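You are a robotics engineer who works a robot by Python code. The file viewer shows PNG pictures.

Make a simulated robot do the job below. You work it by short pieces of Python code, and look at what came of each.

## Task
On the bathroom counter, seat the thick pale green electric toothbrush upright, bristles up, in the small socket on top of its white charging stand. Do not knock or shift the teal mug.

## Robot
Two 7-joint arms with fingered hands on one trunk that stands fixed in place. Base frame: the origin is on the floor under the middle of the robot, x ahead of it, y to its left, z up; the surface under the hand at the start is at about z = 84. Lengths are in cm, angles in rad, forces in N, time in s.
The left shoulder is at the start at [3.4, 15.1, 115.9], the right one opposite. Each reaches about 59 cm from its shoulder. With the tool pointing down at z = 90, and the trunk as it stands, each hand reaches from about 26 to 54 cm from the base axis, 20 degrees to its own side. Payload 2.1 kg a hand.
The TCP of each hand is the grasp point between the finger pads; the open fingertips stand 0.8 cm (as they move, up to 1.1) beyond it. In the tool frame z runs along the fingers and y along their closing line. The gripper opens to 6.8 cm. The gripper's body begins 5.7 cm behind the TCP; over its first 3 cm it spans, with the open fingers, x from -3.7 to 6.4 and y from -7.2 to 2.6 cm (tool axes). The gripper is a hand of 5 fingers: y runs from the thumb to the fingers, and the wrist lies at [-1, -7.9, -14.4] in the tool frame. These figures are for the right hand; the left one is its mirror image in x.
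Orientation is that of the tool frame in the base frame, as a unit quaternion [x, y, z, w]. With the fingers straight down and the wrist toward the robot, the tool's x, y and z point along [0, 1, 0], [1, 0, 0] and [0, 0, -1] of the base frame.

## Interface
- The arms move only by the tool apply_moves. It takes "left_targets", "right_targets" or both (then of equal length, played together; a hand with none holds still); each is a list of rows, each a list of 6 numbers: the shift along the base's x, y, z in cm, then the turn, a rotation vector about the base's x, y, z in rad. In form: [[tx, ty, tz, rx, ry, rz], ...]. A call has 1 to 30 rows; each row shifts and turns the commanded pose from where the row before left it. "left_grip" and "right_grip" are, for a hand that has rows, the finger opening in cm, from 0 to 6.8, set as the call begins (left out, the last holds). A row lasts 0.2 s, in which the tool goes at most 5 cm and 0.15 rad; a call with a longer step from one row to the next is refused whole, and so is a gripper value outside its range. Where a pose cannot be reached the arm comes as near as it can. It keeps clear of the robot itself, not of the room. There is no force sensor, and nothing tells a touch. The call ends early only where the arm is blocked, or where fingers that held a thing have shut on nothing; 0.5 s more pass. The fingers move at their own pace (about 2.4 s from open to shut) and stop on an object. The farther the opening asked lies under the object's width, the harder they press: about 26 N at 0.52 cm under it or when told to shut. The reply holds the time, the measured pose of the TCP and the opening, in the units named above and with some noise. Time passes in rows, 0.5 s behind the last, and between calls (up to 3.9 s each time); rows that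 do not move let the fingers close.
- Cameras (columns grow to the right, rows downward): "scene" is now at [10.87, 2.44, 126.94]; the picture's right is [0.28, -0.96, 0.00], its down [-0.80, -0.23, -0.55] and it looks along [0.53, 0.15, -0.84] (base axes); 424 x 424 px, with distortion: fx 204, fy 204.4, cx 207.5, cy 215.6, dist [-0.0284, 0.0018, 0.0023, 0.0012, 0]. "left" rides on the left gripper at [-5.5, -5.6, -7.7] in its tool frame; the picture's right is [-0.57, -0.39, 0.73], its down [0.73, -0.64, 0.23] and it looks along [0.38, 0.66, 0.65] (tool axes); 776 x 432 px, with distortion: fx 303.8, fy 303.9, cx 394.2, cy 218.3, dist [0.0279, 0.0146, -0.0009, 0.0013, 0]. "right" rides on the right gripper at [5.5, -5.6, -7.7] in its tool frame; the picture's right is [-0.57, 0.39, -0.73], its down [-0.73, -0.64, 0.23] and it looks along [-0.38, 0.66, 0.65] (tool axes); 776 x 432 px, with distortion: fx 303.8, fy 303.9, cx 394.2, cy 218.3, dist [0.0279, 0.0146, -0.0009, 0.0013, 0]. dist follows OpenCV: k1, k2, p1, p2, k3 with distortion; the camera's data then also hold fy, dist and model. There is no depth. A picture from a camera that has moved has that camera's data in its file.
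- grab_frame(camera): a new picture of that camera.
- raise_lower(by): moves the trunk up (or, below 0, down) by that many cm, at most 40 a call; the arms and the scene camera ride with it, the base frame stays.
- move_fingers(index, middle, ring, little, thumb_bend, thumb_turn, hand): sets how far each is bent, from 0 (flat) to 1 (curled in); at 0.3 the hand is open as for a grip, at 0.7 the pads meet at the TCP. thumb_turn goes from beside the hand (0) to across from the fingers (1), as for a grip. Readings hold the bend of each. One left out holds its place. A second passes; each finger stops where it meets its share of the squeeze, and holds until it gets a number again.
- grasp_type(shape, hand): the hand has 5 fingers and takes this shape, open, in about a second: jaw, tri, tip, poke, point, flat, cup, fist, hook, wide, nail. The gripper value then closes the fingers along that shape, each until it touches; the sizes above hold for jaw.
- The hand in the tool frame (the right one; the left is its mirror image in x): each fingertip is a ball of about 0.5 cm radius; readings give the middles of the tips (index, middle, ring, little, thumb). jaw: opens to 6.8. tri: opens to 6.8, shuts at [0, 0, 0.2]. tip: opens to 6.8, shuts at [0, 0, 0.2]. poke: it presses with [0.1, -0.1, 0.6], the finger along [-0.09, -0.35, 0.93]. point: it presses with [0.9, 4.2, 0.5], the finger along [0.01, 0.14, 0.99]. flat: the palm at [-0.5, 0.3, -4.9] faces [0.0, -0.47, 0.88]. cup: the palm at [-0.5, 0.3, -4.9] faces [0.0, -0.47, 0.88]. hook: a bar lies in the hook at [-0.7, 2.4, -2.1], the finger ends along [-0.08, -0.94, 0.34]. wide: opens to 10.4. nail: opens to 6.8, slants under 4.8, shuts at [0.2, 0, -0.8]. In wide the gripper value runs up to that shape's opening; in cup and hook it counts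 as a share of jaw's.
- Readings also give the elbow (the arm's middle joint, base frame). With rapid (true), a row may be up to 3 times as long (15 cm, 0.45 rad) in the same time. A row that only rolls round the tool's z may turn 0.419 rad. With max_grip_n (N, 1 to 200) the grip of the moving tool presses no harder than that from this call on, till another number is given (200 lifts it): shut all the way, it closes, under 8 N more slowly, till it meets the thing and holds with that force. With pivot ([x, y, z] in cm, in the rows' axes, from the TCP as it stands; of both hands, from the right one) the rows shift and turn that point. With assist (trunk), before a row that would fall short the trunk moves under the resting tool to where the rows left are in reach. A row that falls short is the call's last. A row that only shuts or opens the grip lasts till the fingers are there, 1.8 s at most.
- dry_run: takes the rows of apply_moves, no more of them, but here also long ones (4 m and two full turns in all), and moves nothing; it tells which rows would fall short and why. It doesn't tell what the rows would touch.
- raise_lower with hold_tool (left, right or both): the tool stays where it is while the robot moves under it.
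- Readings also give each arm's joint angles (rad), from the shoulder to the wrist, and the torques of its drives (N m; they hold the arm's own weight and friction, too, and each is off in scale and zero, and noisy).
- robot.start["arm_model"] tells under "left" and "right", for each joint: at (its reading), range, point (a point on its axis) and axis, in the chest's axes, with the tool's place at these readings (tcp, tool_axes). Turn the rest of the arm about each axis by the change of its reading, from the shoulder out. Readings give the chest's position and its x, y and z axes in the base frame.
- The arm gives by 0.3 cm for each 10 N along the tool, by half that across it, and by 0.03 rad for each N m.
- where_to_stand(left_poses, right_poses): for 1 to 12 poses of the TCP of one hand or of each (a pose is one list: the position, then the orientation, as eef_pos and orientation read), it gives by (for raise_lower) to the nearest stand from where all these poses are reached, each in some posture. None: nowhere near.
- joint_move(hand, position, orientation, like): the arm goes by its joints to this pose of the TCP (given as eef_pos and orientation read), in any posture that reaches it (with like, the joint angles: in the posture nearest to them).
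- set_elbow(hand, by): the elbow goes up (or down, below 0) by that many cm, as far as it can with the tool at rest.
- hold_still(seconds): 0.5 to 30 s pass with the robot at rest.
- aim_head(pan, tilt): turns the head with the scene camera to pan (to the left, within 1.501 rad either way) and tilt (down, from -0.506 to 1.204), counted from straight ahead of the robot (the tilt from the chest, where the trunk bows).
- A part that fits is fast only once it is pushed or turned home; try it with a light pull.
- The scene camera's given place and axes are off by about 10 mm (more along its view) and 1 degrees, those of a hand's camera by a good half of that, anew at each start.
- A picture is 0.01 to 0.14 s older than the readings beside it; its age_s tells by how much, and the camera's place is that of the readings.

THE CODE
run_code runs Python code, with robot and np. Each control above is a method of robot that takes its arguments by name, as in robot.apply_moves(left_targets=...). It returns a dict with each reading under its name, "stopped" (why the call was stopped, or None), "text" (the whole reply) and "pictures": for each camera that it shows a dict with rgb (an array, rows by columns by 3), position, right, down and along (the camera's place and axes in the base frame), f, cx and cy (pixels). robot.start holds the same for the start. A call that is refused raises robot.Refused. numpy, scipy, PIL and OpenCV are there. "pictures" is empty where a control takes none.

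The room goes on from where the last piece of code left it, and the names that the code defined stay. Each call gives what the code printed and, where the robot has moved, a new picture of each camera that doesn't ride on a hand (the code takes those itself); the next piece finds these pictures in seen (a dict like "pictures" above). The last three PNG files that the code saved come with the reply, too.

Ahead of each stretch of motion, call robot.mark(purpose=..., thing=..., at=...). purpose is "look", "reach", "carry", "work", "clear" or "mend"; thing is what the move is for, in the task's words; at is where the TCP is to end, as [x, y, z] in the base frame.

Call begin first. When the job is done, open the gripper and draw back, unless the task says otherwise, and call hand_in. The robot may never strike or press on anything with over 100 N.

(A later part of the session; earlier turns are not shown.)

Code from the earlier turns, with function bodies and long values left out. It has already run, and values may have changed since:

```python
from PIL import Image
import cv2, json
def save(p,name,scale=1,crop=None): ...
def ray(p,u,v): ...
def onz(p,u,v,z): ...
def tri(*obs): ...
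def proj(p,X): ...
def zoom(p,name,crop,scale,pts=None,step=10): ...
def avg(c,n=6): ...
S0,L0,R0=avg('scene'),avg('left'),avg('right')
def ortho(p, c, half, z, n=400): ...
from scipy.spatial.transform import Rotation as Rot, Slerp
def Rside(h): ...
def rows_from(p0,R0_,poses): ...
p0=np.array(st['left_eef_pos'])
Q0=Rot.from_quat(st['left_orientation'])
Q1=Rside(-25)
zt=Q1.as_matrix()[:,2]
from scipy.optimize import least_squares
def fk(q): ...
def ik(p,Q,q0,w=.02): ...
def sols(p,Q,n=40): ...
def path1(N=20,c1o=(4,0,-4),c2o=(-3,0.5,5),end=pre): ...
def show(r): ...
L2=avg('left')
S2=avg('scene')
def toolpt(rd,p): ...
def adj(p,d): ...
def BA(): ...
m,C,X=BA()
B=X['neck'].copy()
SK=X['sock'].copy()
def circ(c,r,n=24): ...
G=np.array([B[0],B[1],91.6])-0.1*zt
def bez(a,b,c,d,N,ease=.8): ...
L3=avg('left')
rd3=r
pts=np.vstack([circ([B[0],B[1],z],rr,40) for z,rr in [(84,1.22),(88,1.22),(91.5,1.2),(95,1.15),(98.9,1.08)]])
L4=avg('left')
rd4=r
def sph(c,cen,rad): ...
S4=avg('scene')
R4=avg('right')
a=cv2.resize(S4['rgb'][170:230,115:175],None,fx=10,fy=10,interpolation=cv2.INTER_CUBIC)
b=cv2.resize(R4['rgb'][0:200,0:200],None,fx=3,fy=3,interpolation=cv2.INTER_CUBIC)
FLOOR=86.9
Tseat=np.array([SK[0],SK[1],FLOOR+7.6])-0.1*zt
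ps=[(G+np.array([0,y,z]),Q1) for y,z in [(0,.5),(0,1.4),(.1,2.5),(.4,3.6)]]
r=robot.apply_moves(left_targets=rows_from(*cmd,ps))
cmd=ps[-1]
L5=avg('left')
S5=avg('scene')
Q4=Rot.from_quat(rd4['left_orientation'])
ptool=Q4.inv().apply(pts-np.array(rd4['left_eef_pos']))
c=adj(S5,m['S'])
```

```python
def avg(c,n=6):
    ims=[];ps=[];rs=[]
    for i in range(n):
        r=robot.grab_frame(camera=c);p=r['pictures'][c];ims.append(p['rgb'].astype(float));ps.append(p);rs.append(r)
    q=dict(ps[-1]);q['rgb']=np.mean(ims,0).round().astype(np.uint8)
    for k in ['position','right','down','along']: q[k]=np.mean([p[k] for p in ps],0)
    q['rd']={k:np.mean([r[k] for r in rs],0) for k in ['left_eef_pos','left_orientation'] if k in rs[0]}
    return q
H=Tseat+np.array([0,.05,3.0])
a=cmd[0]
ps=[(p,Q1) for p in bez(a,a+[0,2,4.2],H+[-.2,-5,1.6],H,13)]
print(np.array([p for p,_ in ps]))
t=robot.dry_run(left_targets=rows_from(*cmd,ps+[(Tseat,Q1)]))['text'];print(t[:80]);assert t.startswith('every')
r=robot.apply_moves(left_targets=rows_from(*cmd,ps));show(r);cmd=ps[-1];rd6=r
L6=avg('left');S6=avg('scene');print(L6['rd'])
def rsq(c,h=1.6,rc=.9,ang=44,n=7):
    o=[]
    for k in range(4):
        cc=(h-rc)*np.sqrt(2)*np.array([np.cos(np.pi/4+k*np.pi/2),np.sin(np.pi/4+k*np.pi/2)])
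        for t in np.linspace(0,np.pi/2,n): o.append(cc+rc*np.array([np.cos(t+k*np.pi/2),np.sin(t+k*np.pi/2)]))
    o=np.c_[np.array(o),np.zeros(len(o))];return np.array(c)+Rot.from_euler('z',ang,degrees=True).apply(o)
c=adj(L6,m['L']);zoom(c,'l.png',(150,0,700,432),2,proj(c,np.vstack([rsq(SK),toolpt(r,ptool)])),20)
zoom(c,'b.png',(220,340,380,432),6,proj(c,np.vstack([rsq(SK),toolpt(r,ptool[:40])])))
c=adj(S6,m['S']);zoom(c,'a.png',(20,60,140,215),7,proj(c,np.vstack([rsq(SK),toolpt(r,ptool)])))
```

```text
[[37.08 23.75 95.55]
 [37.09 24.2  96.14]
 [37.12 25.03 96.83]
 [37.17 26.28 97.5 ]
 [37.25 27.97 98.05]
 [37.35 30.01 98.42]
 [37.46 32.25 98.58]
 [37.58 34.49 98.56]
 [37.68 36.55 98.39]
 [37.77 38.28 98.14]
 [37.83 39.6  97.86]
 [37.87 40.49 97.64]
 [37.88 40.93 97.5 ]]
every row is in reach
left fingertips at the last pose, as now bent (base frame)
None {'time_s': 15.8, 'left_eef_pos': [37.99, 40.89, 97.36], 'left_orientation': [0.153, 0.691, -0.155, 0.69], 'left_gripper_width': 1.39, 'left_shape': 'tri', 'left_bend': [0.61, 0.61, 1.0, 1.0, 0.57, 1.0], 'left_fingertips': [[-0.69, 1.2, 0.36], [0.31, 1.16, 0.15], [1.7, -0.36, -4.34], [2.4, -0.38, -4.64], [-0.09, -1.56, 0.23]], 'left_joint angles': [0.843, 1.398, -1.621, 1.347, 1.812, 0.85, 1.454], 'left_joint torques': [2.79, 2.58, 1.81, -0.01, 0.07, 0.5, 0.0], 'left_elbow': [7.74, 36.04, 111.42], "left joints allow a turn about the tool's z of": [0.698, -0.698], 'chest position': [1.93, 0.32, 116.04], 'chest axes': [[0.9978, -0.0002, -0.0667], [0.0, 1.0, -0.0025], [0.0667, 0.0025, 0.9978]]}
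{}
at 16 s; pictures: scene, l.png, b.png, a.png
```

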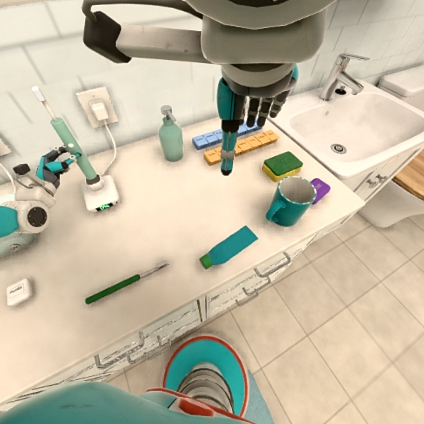

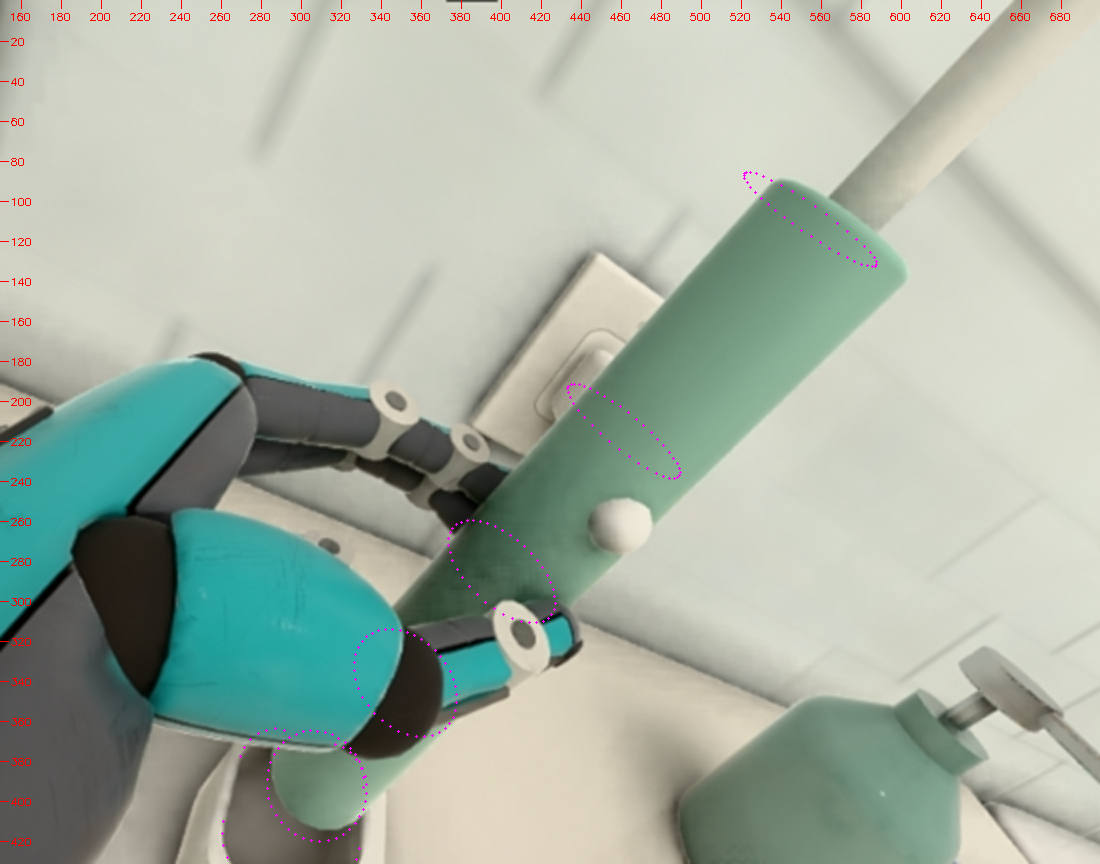

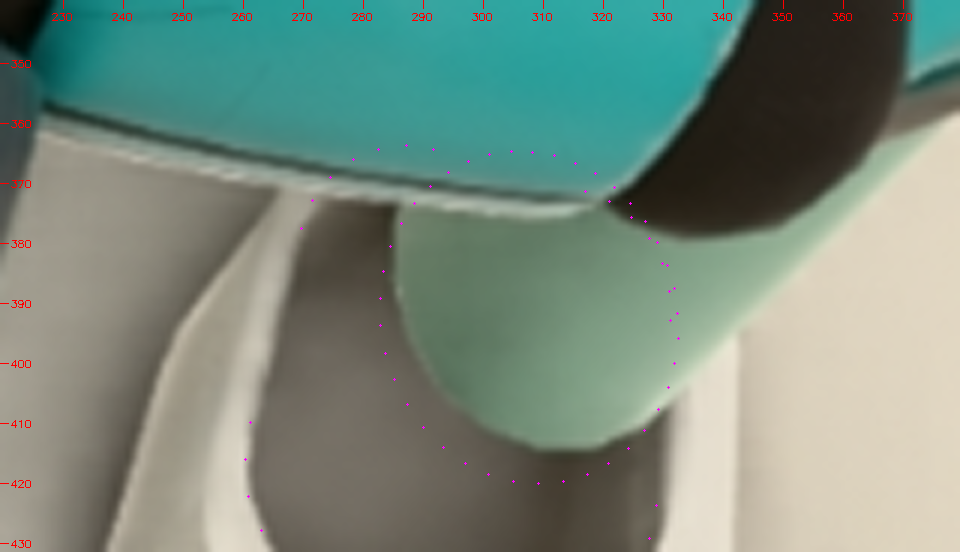

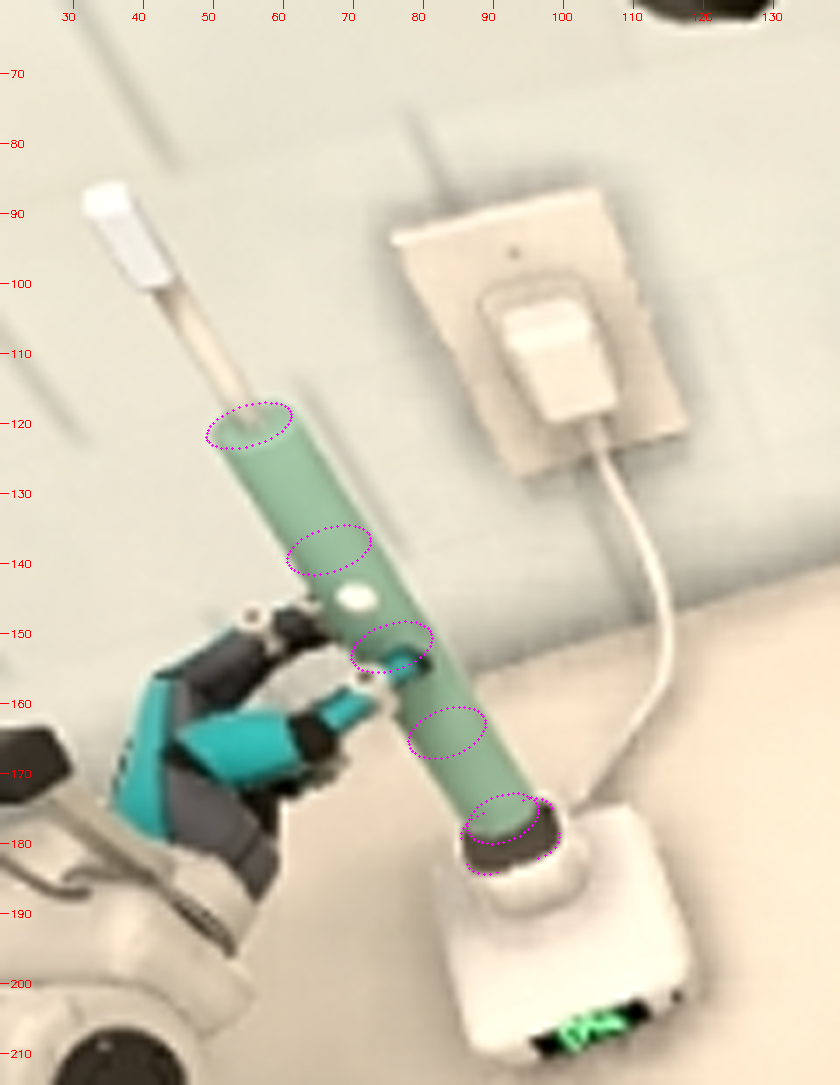

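```python
from scipy.ndimage import map_coordinates, gaussian_filter
def green(p):
    a=p['rgb'].astype(float);return (a[...,1]-a[...,0])
def edges(c,foot,ax,hs,rf,rng_px,thr=3):
    g=gaussian_filter(green(c),.7);out=[]
    for h in hs:
        cen=foot+ax*h;d=cen-c['position'];d-=ax*(d@ax);D=np.linalg.norm(d);d/=D;n=np.cross(ax,d);rr=rf(h)
        for sg in (1,-1):
            off=rr*(sg*n*np.sqrt(1-(rr/D)**2)-d*rr/D)
            u=proj(c,[cen+off,cen+off+.1*ax,cen]);t=u[1]-u[0];t/=np.linalg.norm(t);nn=np.array([-t[1],t[0]])
            if nn@(u[0]-u[2])<0: nn=-nn
            s=np.arange(-rng_px,rng_px,.1);P_=u[0]+s[:,None]*nn
            v=map_coordinates(g,[P_[:,1],P_[:,0]],order=3,mode='nearest');dv=-np.gradient(v,.1);k=dv.argmax()
            if dv[k]>thr and 3<k<len(s)-4: out.append((h,sg,P_[k]))
    return out
def raydist(c,uv,foot,ax):
    o,d=ray(c,*uv);n=np.cross(d,ax);n/=np.linalg.norm(n);return abs((o-foot)@n)
up=np.array([0,0,1.]);F0=np.array([B[0],B[1],84.])
c3=adj(L3,m['L'])
for c in (c3,C['L2']):
    E=edges(c,F0,up,np.arange(.5,14.6,1),lambda h:1.2,6)
    print([(h,sg,round(raydist(c,uv,F0,up),2)) for h,sg,uv in E].__repr__().replace('np.float64',''))
```

```text
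[((0.5), -1, (1.4)), ((1.5), -1, (1.36)), ((5.5), 1, (1.07)), ((6.5), 1, (1.03)), ((6.5), -1, (1.28)), ((7.5), 1, (1.07)), ((7.5), -1, (1.27)), ((8.5), 1, (1.03)), ((8.5), -1, (1.26)), ((9.5), 1, (1.01)), ((10.5), 1, (1.13)), ((10.5), -1, (1.22)), ((11.5), 1, (1.15)), ((11.5), -1, (1.21)), ((12.5), -1, (1.2)), ((13.5), -1, (1.19)), ((14.5), -1, (1.16))]
[((0.5), -1, (1.28)), ((3.5), 1, (1.31)), ((4.5), 1, (1.24)), ((4.5), -1, (1.23)), ((5.5), 1, (1.23)), ((5.5), -1, (1.21)), ((6.5), 1, (1.21)), ((6.5), -1, (1.2)), ((7.5), 1, (1.18)), ((7.5), -1, (1.17)), ((8.5), 1, (1.17)), ((8.5), -1, (1.17)), ((9.5), 1, (1.14)), ((9.5), -1, (1.31)), ((10.5), 1, (1.1)), ((11.5), 1, (1.13)), ((11.5), -1, (1.14)), ((12.5), 1, (1.1)), ((12.5), -1, (1.11)), ((13.5), 1, (1.09)), ((13.5), -1, (1.1)), ((14.5), 1, (1.06)), ((14.5), -1, (1.08))]
at 16 s; pictures: none, as the robot has not moved
```

```python
rf=lambda h:1.31-.0165*h
def fitbrush(cl,cs,bl,bs,foot0,extra_s=None):
    x=np.r_[foot0,0,0,np.radians(226)]
    def un(x):
        ax=np.array([x[3],x[4],1.]);ax/=np.linalg.norm(ax);b=np.array([np.cos(x[5]),np.sin(x[5]),0]);b-=ax*(b@ax)
        return x[:3],ax,x[:3]+9.92*ax+1.16*b
    for it,rg in enumerate([18,8,4]):
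        f0,ax,_=un(x)
        EL=edges(cl,f0,ax,np.r_[.4,.8,1.2,1.6,2.,np.arange(5.5,14.4,.5)],rf,rg);ES=edges(cs,f0,ax,np.r_[np.arange(2.5,5.5,.5),np.arange(9,14.4,.5)],rf,3)
        def f(x):
            f0,ax,bt=un(x)
            return np.r_[[(raydist(cl,uv,f0,ax)-rf(h))/.03 for h,sg,uv in EL],[(raydist(cs,uv,f0,ax)-rf(h))/.08 for h,sg,uv in ES],(proj(cl,bt)[0]-bl)/1.5,(proj(cs,bt)[0]-bs)/.6]
        s=least_squares(f,x,loss='cauchy');x=s.x
    print(len(EL),len(ES),'med',np.median(abs(s.fun)),s.fun[-4:],'foot',x[:3],'tilt deg',np.degrees(x[3:5]),'btn',np.degrees(x[5]))
    return un(x)
def model(f0,ax):
    R=Rot.align_vectors([ax],[up])[0]
    return np.vstack([f0+R.apply(circ([0,0,h],rr,40)) for h,rr in [(0,1.22),(4,rf(4)),(7.5,rf(7.5)),(11,rf(11)),(14.75,1.05)]])
c6=adj(L6,m['L']);s6=adj(S6,m['S'])
fitbrush(adj(L5,m['L']),adj(S5,m['S']),(453,261),(147.5,173.7),F0+[0,.3,3.6])
f6,a6,_=fitbrush(c6,s6,(459.7,262.3),(70.6,144.8),np.array([38.05,40.85,89.8]))
mp=model(f6,a6)
zoom(c6,'l.png',(150,0,700,432),2,proj(c6,np.vstack([rsq(SK),mp])),20)
Image.fromarray(np.hstack([ortho(c6,SK[:2],3,SK[2],400),ortho(c6,SK[:2],3,f6[2],400),ortho(s6,SK[:2],3,SK[2],400)])).save('a.png')
```

```text
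35 31 med 0.7172548761918418 [ 0.02 -0.19  0.32  1.96] foot [36.97 23.21 87.44] tilt deg [ 0.3  -0.16] btn 224.47086677557695
32 34 med 0.31176357224713314 [ 0.08 -0.22  0.21  0.79] foot [38.3  40.96 89.88] tilt deg [-1.42 -2.13] btn 227.0266593466721
at 16 s; pictures: l.png, a.png
```

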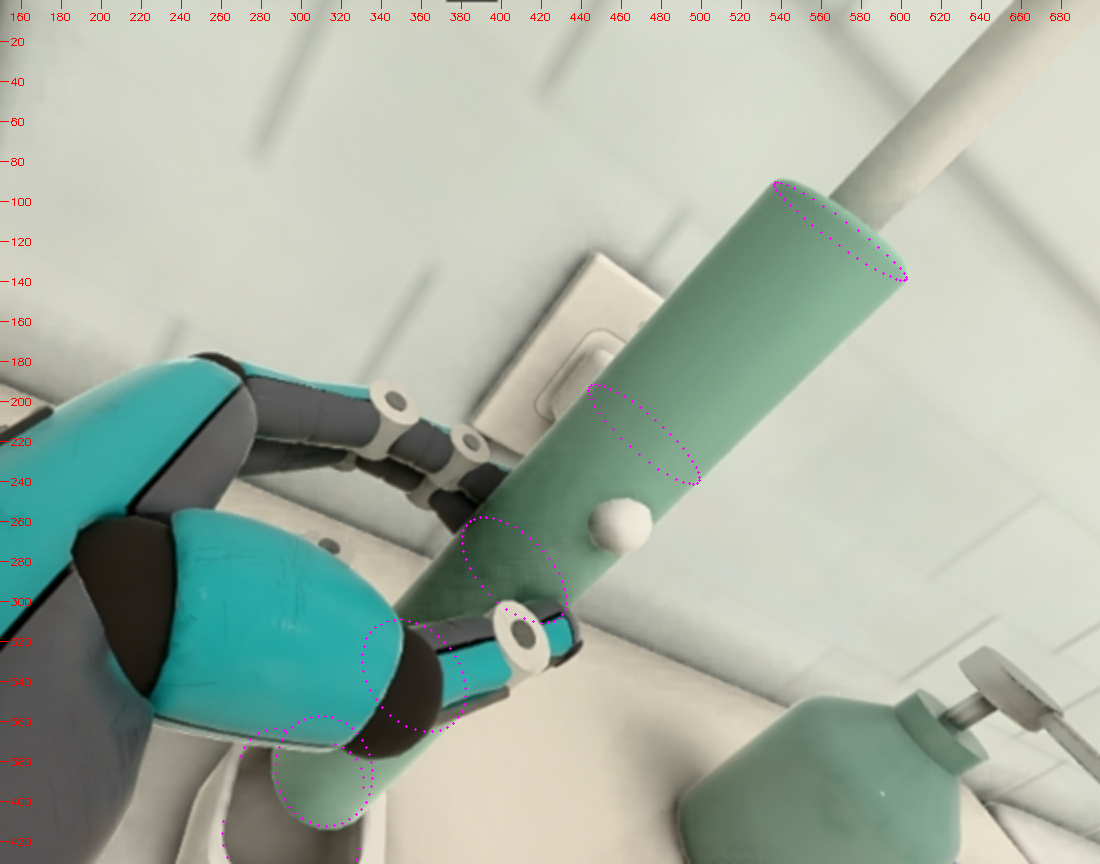

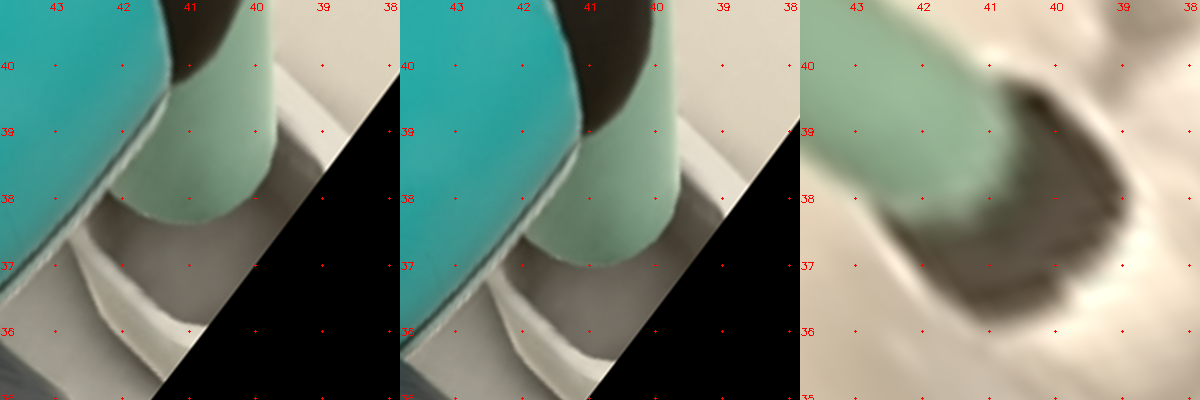

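```python
def tcp_from(L):
    A=np.stack([L['right'],L['down'],L['along']],1);A0=np.stack([L0['right'],L0['down'],L0['along']],1)
    D=Rot.from_matrix(A@np.linalg.inv(A0));return L['position']+D.apply(p0-L0['position']),D*Q0
pn,Qn=tcp_from(L6);print(pn,cmd[0],np.degrees((Qn*cmd[1].inv()).as_rotvec()))
dR=Rot.align_vectors([up],[a6])[0]
goal=np.array([37.97,40.84,89.25])
pt=goal+dR.apply(pn-f6);d=pt-pn;print(d,np.degrees(dR.as_rotvec()))
ps=[(cmd[0]+d*s,Rot.from_rotvec(dR.as_rotvec()*s)*cmd[1]) for s in (.3,.7,1)]
r=robot.apply_moves(left_targets=rows_from(*cmd,ps));show(r);cmd=ps[-1]
L7=avg('left');S7=avg('scene');c7=adj(L7,m['L']);s7=adj(S7,m['S'])
def blob(p,uv,rad):
    g=green(p);yy,xx=np.mgrid[:g.shape[0],:g.shape[1]];uv=np.array(uv,float)
    for i in range(8):
        w=((xx-uv[0])**2+(yy-uv[1])**2<rad**2)*np.clip(14-g,0,14);uv=np.array([(w*xx).sum(),(w*yy).sum()])/w.sum()
    return uv
print('ref',blob(L6,(459.7,262.3),17),blob(S6,(70.6,144.8),4))
bt=goal+[-.8,-.84,9.92]
bl=blob(L7,(459.7,262.3),17);bs=blob(S7,proj(s7,bt)[0],4);print(bl,bs)
f7,a7,_=fitbrush(c7,s7,bl,bs,goal);print(tcp_from(L7)[0],cmd[0])
zoom(c7,'l.png',(150,0,700,432),2,proj(c7,np.vstack([rsq(SK),model(f7,a7)])),20)
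Image.fromarray(np.hstack([ortho(c7,SK[:2],3,SK[2],400),ortho(c7,SK[:2],3,f7[2],400),ortho(s7,SK[:2],3,SK[2],400)])).save('a.png')
```

```text
[37.85 41.02 97.3 ] [37.88 40.93 97.5 ] [-0.02 -0.06 -0.08]
[-0.14  0.15 -0.63] [-2.13  1.42  0.  ]
None {'time_s': 16.9, 'left_eef_pos': [37.71, 41.3, 96.88], 'left_orientation': [0.139, 0.695, -0.168, 0.685], 'left_gripper_width': 1.4, 'left_shape': 'tri', 'left_bend': [0.6, 0.61, 1.0, 1.0, 0.57, 1.0], 'left_fingertips': [[-0.65, 1.15, 0.33], [0.38, 1.41, 0.13], [1.7, -0.36, -4.34], [2.4, -0.38, -4.64], [-0.09, -1.56, 0.23]], 'left_joint angles': [0.838, 1.395, -1.623, 1.335, 1.806, 0.824, 1.494], 'left_joint torques': [2.65, 3.05, 1.97, -0.08, 0.07, 0.5, 0.02], 'left_elbow': [7.85, 36.2, 111.33], "left joints allow a turn about the tool's z of": [0.698, -0.524], 'chest position': [1.93, 0.32, 116.04], 'chest axes': [[0.9978, -0.0002, -0.0667], [0.0, 1.0, -0.0025], [0.0667, 0.0025, 0.9978]]}
ref [462.21 264.51] [ 70.6  145.28]
[460.55 260.62] [ 70.44 146.65]
35 34 med 0.2898292005200309 [-0.24 -0.18  0.55 -0.43] foot [37.97 40.73 89.34] tilt deg [0.91 1.67] btn 230.63527250706753
[37.78 41.27 96.8 ] [37.74 41.08 96.87]
at 17 s; pictures: scene, l.png, a.png
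```

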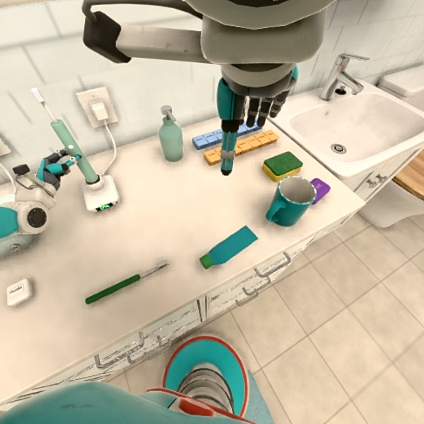

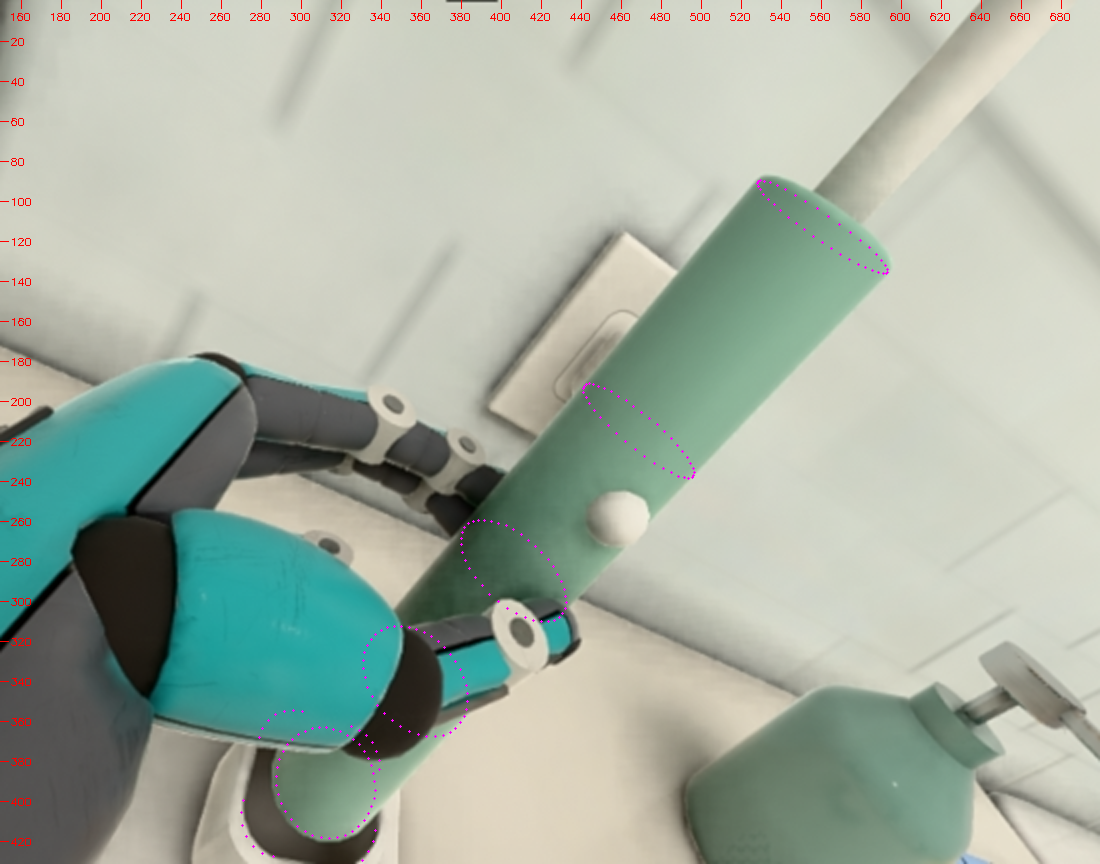

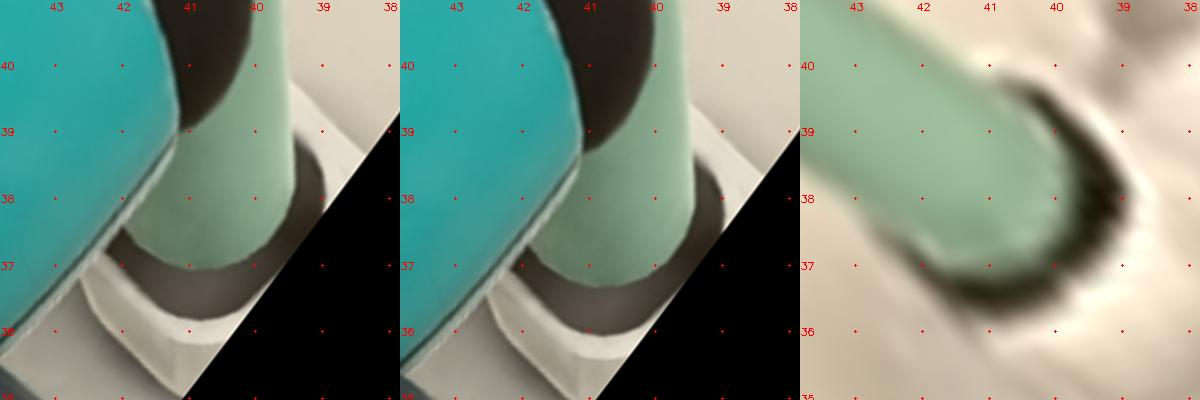

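```python
pn,Qn=tcp_from(L7)
dR=Rot.from_rotvec(.6*Rot.align_vectors([up],[a7])[0].as_rotvec())
goal=np.array([38.02,40.8,86.9])
d=goal+dR.apply(pn-f7)-pn;print(d,np.degrees(dR.as_rotvec()))
ps=[(cmd[0]+d*[s,s,sz],Rot.from_rotvec(dR.as_rotvec()*s)*cmd[1]) for s,sz in zip((.4,.8,1,1,1,1,1,1),(.08,.2,.36,.54,.7,.84,.94,1))]
robot.mark(purpose='carry',thing='pale green electric toothbrush',at=[float(v) for v in ps[-1][0]])
r=robot.apply_moves(left_targets=rows_from(*cmd,ps));show(r);cmd=ps[-1]
L8=avg('left');S8=avg('scene');c8=adj(L8,m['L']);s8=adj(S8,m['S'])
bl=blob(L8,bl,17);bs=blob(S8,proj(s8,goal+[-.8,-.84,9.92])[0],4);print(bl,bs)
f8,a8,_=fitbrush(c8,s8,bl,bs,goal);print(tcp_from(L8)[0],cmd[0])
zoom(c8,'l.png',(150,0,700,432),2,proj(c8,np.vstack([rsq(SK),model(f8,a8)])),20)
zoom(s8,'a.png',(20,70,140,225),6,proj(s8,rsq(SK)))
```

```text
[-0.02 -0.06 -2.43] [ 1.   -0.55  0.  ]
stopped in row 8 (left hand): the held thing left the tool; the commanded pose is now the measured one {'time_s': 19.1, 'left_eef_pos': [37.65, 41.06, 94.35], 'left_orientation': [0.145, 0.694, -0.162, 0.686], 'left_gripper_width': 0.01, 'left_shape': 'tri', 'left_bend': [0.69, 0.7, 0.95, 0.97, 0.7, 1.0], 'left_fingertips': [[-0.6, 0.41, 0.31], [0.55, 0.4, 0.3], [1.64, -0.43, -3.69], [2.37, -0.63, -4.13], [0.0, -0.43, 0.16]], 'left_joint angles': [0.782, 1.293, -1.635, 1.204, 1.787, 0.892, 1.534], 'left_joint torques': [3.24, 2.4, 1.38, -0.43, 0.0, 0.23, 0.01], 'left_elbow': [8.71, 35.45, 109.59], "left joints allow a turn about the tool's z of": [0.524, -0.698], 'chest position': [1.91, 0.29, 116.04], 'chest axes': [[0.9978, -0.0002, -0.0665], [0.0, 1.0, -0.0023], [0.0665, 0.0023, 0.9978]]}
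[460.14 263.63] [ 77.5  156.46]
2 5 med 0.21274064884608812 [ 0.1  -0.1  -0.01  1.  ] foot [38.32 39.93 86.92] tilt deg [-1.13  1.72] btn 205.42336632966843
[37.83 41.01 94.29] [37.72 41.02 94.43]
at 19 s; pictures: scene, l.png, a.png
```

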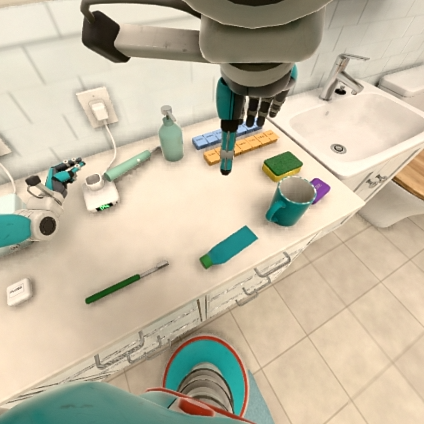

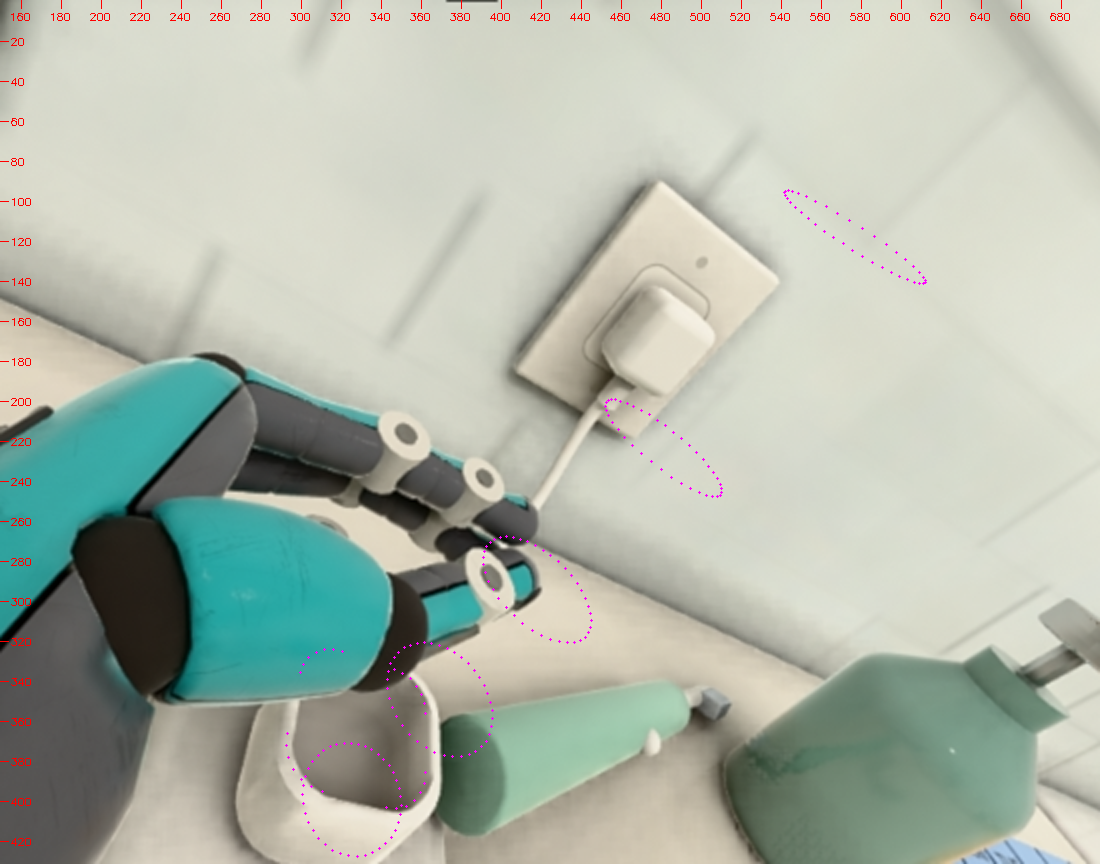

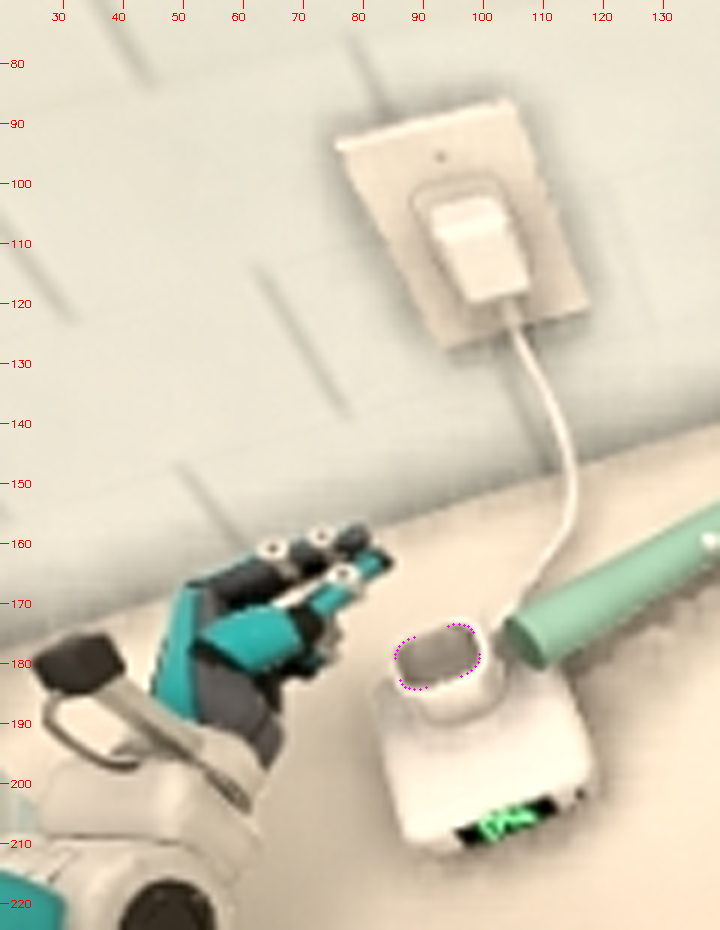

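```python
L9=avg('left');S9=avg('scene');R9=avg('right');c9=adj(L9,m['L']);s9=adj(S9,m['S']);r9=adj(R9,m['R'])
zoom(c9,'l.png',(340,310,560,432),5)
zoom(s9,'a.png',(75,100,200,220),8)
save(R9,'r.png',1.3)
```

```text
at 19 s; pictures: l.png, a.png, r.png
```

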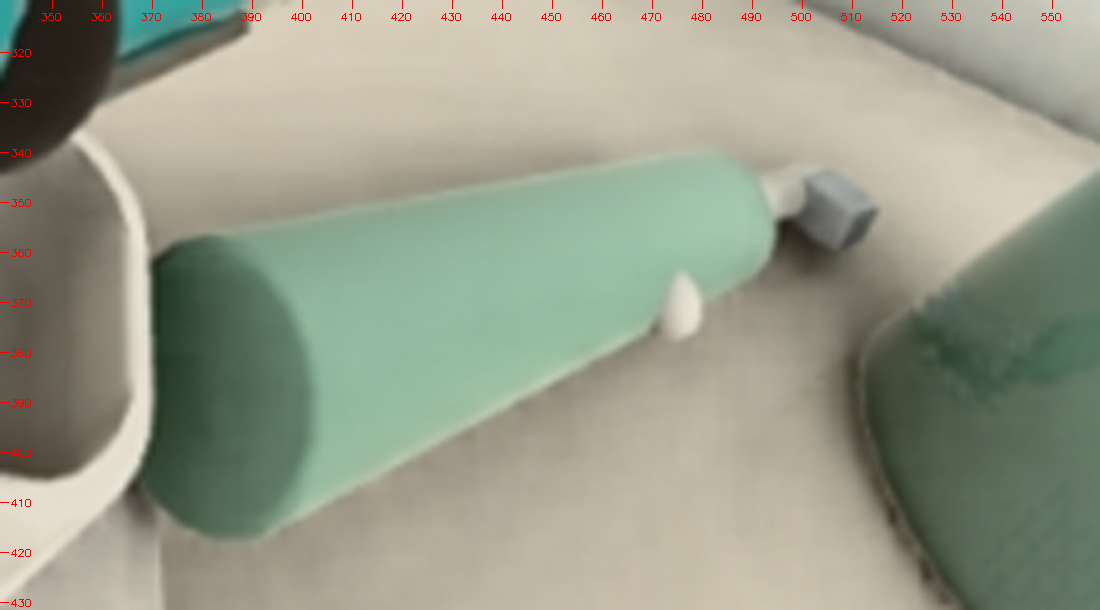

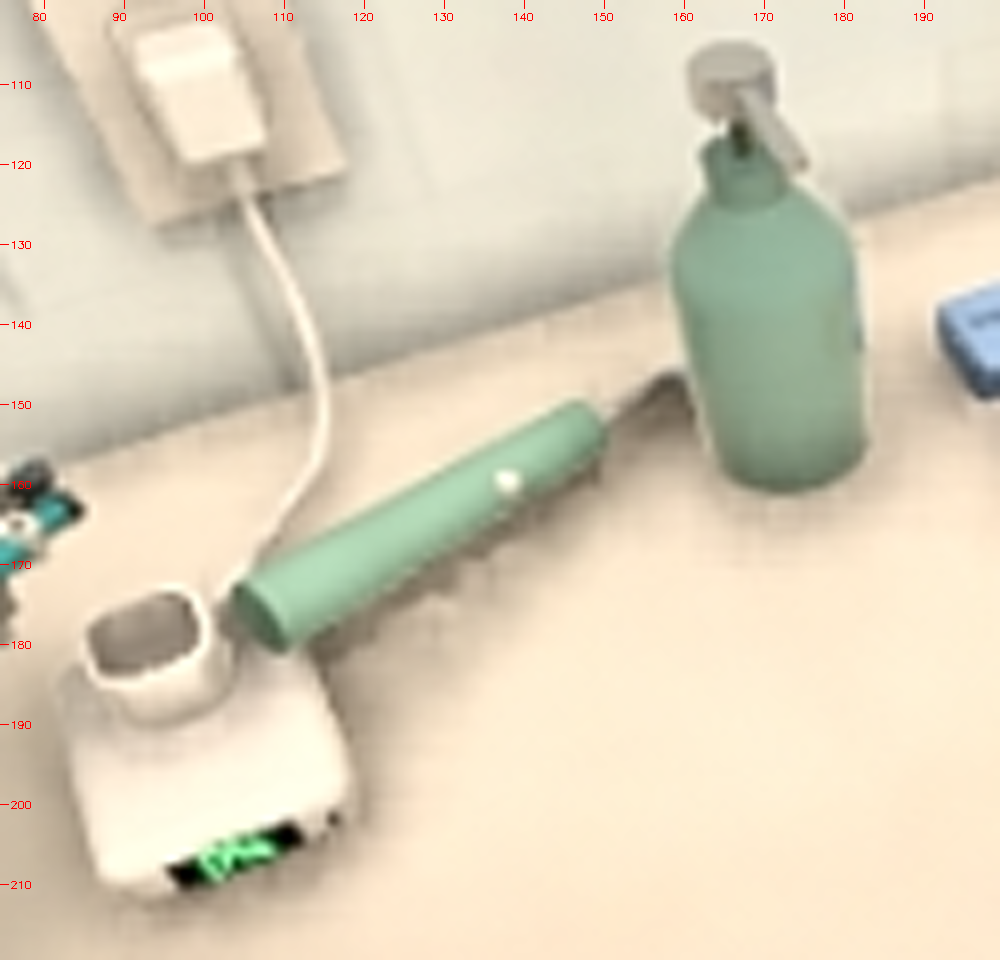

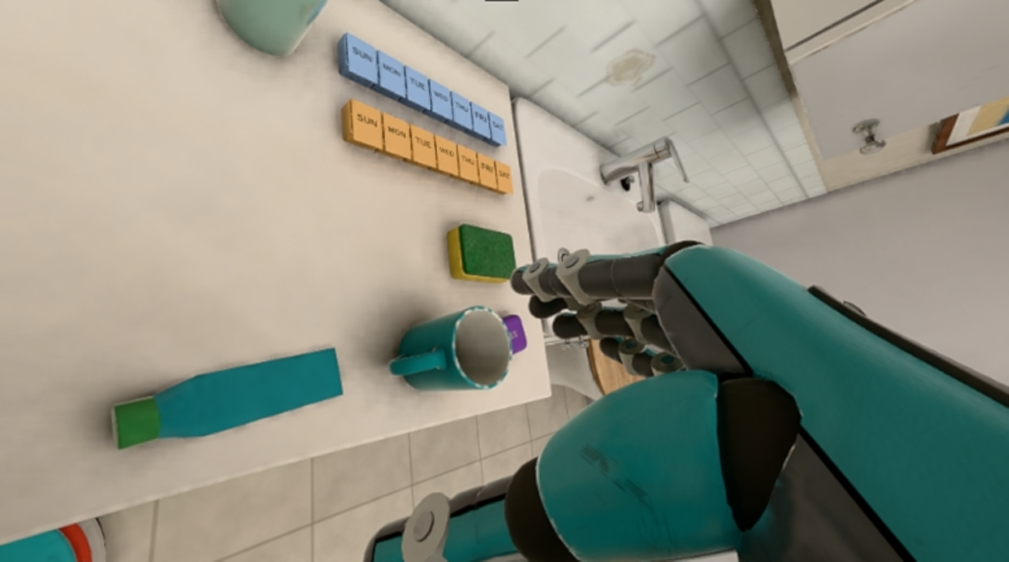

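```python
ft_,e1=tri((c9,383.5,387),(s9,106.8,176.4));bt_,e2=tri((c9,475.5,371),(s9,137.8,159.5));tp_,e3=tri((c9,485,353),(s9,147.5,152.7))
print(ft_,e1,bt_,e2,tp_,e3,np.linalg.norm(tp_-ft_))
def fitgen(cams,f0,ax,btn,hs=np.arange(.6,14.4,.5),rgs=(6,4,3)):
    # cams: list of (cam, button uv or None, sigma)
    x=np.r_[f0,ax,btn]
    for rg in rgs:
        f0,ax=x[:3],x[3:6]/np.linalg.norm(x[3:6])
        E=[edges(c,f0,ax,hs,rf,rg if c['f']>250 else 2.5) for c,_,_ in cams]
        def f(x):
            f0,ax,bt=x[:3],x[3:6]/np.linalg.norm(x[3:6]),x[6:9];o=[(np.linalg.norm(x[3:6])-1)*10]
            h=(bt-f0)@ax;o+=[(h-9.92)/.05,(np.linalg.norm(bt-f0-h*ax)-1.16)/.05]
            for (c,buv,sg_),Ec in zip(cams,E):
                o+=[(raydist(c,uv,f0,ax)-rf(h))/sg_ for h,sg,uv in Ec]
                if buv is not None: o+=list((proj(c,bt)[0]-buv)/(1.5 if c['f']>250 else .6))
            return np.array(o)
        s=least_squares(f,x,loss='soft_l1');x=s.x
    f0,ax,bt=x[:3],x[3:6]/np.linalg.norm(x[3:6]),x[6:9];bd=bt-f0-ax*((bt-f0)@ax)
    print([len(e) for e in E],'med',np.median(abs(s.fun)).round(2),'foot',f0,'ax',ax.round(3).tolist(),'btn dir',bd/np.linalg.norm(bd))
    return f0,ax,bt
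f9,a9,b9=fitgen([(c9,(475.5,371),.03),(s9,(137.8,159.5),.08)],ft_,(tp_-ft_)/np.linalg.norm(tp_-ft_),bt_)
print('heading',np.degrees(np.arctan2(a9[1],a9[0])),'pitch',np.degrees(np.arcsin(a9[2])),[f9+h*a9 for h in (4,6,8,10,15,22)])
zoom(c9,'l.png',(250,310,560,432),3.5,proj(c9,model(f9,a9)))
Image.fromarray(np.hstack([ortho(s9,(47,36),17,84,600),ortho(s9,(47,36),17,86.8,600)])).save('a.png')
Image.fromarray(np.hstack([ortho(C['L0'],(47,36),17,84,600),ortho(C['L0'],(47,36),17,86.8,600)])).save('b.png')
```

```text
[40.3  38.5  88.14] [0.01, 0.01] [49.41 34.78 86.95] [0.05, 0.05] [54.14 34.42 85.78] [0.02, 0.02] 14.61478249738556
[53, 56] med 0.32 foot [40.37 38.56 87.99] ax [0.947, -0.272, -0.17] btn dir [-0.18 -0.89  0.42]
heading -16.022002898167546 pitch -9.771661692785418 [array([44.15, 37.47, 87.32]), array([46.05, 36.93, 86.98]), array([47.94, 36.39, 86.64]), array([49.84, 35.84, 86.3 ]), array([54.57, 34.48, 85.45]), array([61.2 , 32.58, 84.26])]
at 19 s; pictures: l.png, a.png, b.png
```

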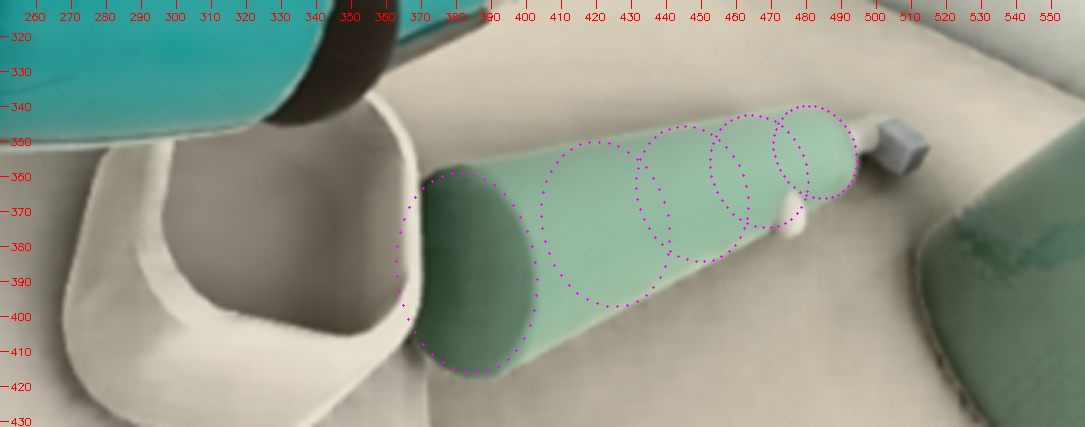

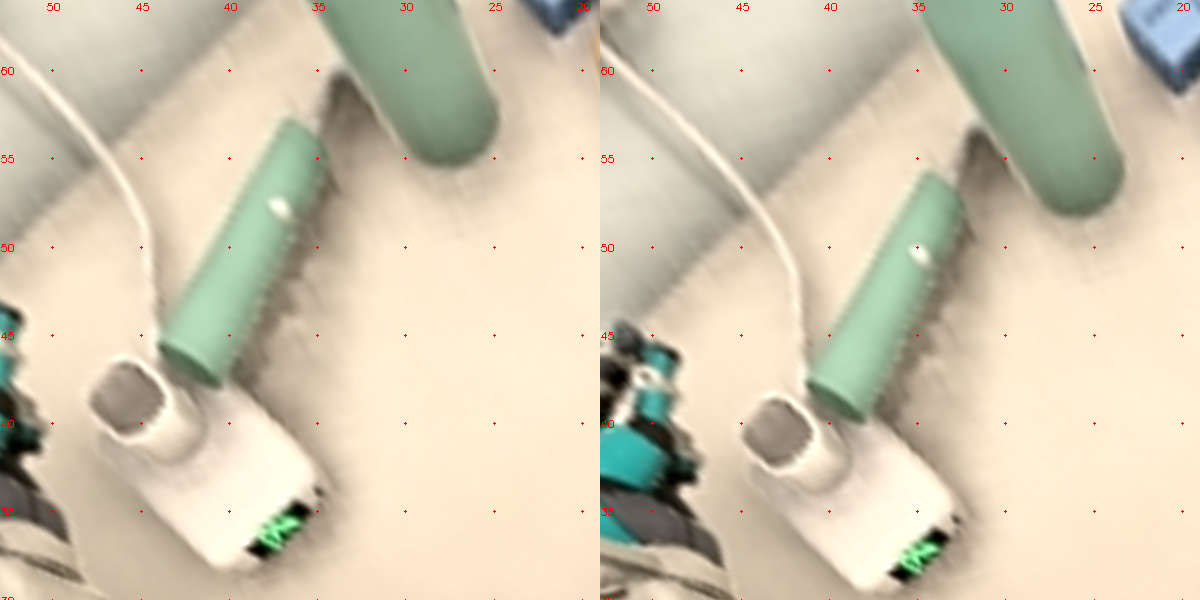

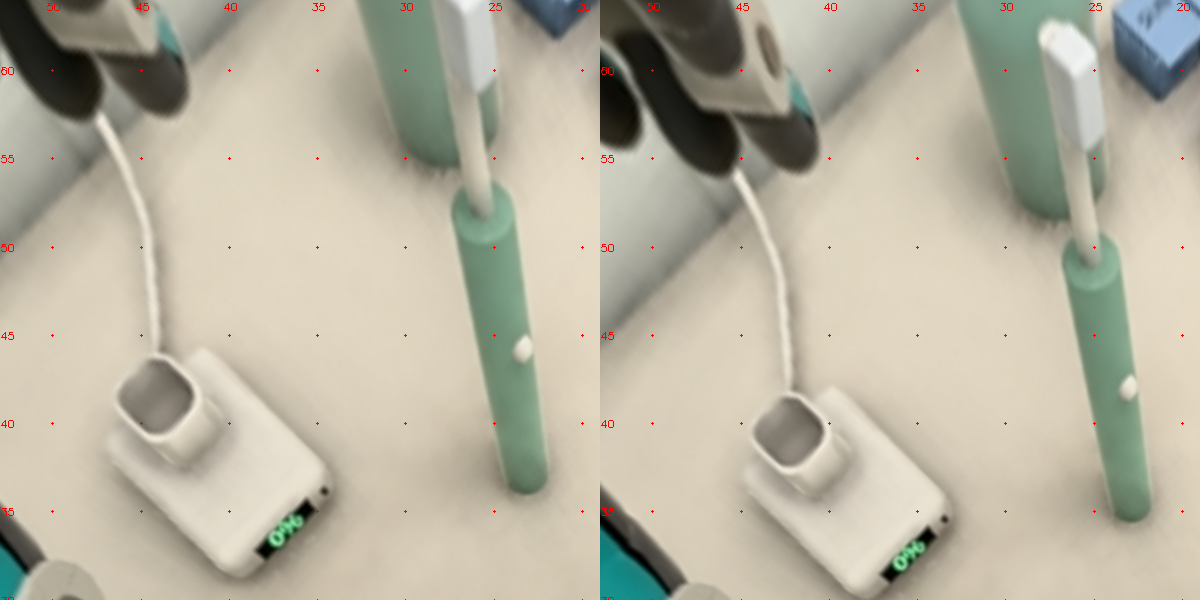

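```python
def tool_ray(L,u,v):
    c=adj(L,m['L']);p,Q=tcp_from(L);o,d=ray(c,u,v);return Q.inv().apply(o-p),Q.inv().apply(d)
def onx(L,uv,x):
    o,d=tool_ray(L,*uv);return o+d*(x-o[0])/d[0]
# triangulate joint discs with the scene camera
p9,Q9=tcp_from(L9)
for n,a,b in [('PIP',(352,216),(65,160.8)),('DIP',(391.5,238),(73,158.8)),('thIP',(395,289),(76.6,165))]:
    Xx,e=tri((c9,*a),(s9,*b));print(n,Q9.inv().apply(Xx-p9),e)
p5,Q5=tcp_from(L5)
for n,a,b in [('PIP',(345,200),(129,175)),('DIP',(382,221),(137,172.3)),('thIP',(409.5,317.5),(147.8,185.3))]:
    Xx,e=tri((adj(L5,m['L']),*a),(adj(S5,m['S']),*b));print(n,Q5.inv().apply(Xx-p5),e)
p2,Q2=tcp_from(L2)
for n,a,b in [('PIP',(335.7,192.3),(98.3,202.3)),('DIP',(363,197.7),(104,196.7)),('thIP',(430.5,362.5),(123,218.6))]:
    Xx,e=tri((C['L2'],*a),(C['S2'],*b));print(n,Q2.inv().apply(Xx-p2),e)
def toolortho(c,p,Q,x,n=500,half=6,cen=(0,-3)):
    g=(np.arange(n)+.5)/n*2*half-half
    Y=cen[0]-g[None,:]+0*g[:,None];Z=cen[1]-g[:,None]+0*g[None,:]
    W=p+Q.apply(np.stack([np.full(n*n,x),Y.ravel(),Z.ravel()],1));uv=proj(c,W).reshape(n,n,2).astype(np.float32)
    im=cv2.remap(c['rgb'],uv[...,0],uv[...,1],cv2.INTER_CUBIC)
    for y in range(-half,half+1):
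        for z in range(-half,half+1):
            px=(int((half-y)/2/half*n),int((half-z)/2/half*n));cv2.circle(im,px,1,(255,0,0),-1)
            if y==half: cv2.putText(im,str(z+cen[1]),(px[0],px[1]+4),0,.35,(255,0,0),1)
            if z==half: cv2.putText(im,str(y+cen[0]),(px[0]-4,10),0,.35,(255,0,0),1)
    return im
Image.fromarray(np.vstack([np.hstack([toolortho(adj(L,m['L']),*tcp_from(L),-.6,400) for L in (L2,L5,L9)]),np.hstack([toolortho(adj(S,m['S']),*tcp_from(L),-.6,400) for L,S in ((L2,S2),(L5,S5),(L9,S9))])])).save('a.png')
Image.fromarray(np.hstack([toolortho(adj(S,m['S']),*tcp_from(L),-5.5,500,10,(-5,-9)) for L,S in ((L2,S2),(L9,S9))])).save('b.png')
```

```text
PIP [-1.33  1.3  -2.33] [0.02, 0.02]
DIP [-1.22  0.73 -0.79] [0.0, 0.0]
thIP [-0.67 -1.08 -1.15] [0.02, 0.02]
PIP [-1.25  2.45 -2.23] [0.1, 0.1]
DIP [-1.18  1.9  -0.67] [0.11, 0.11]
thIP [-0.84 -2.19 -1.33] [0.05, 0.05]
PIP [-1.08  2.89 -2.35] [0.01, 0.01]
DIP [-0.97  3.39 -0.82] [0.01, 0.01]
thIP [-0.67 -3.48 -1.25] [0.02, 0.02]
at 19 s; pictures: a.png, b.png
```

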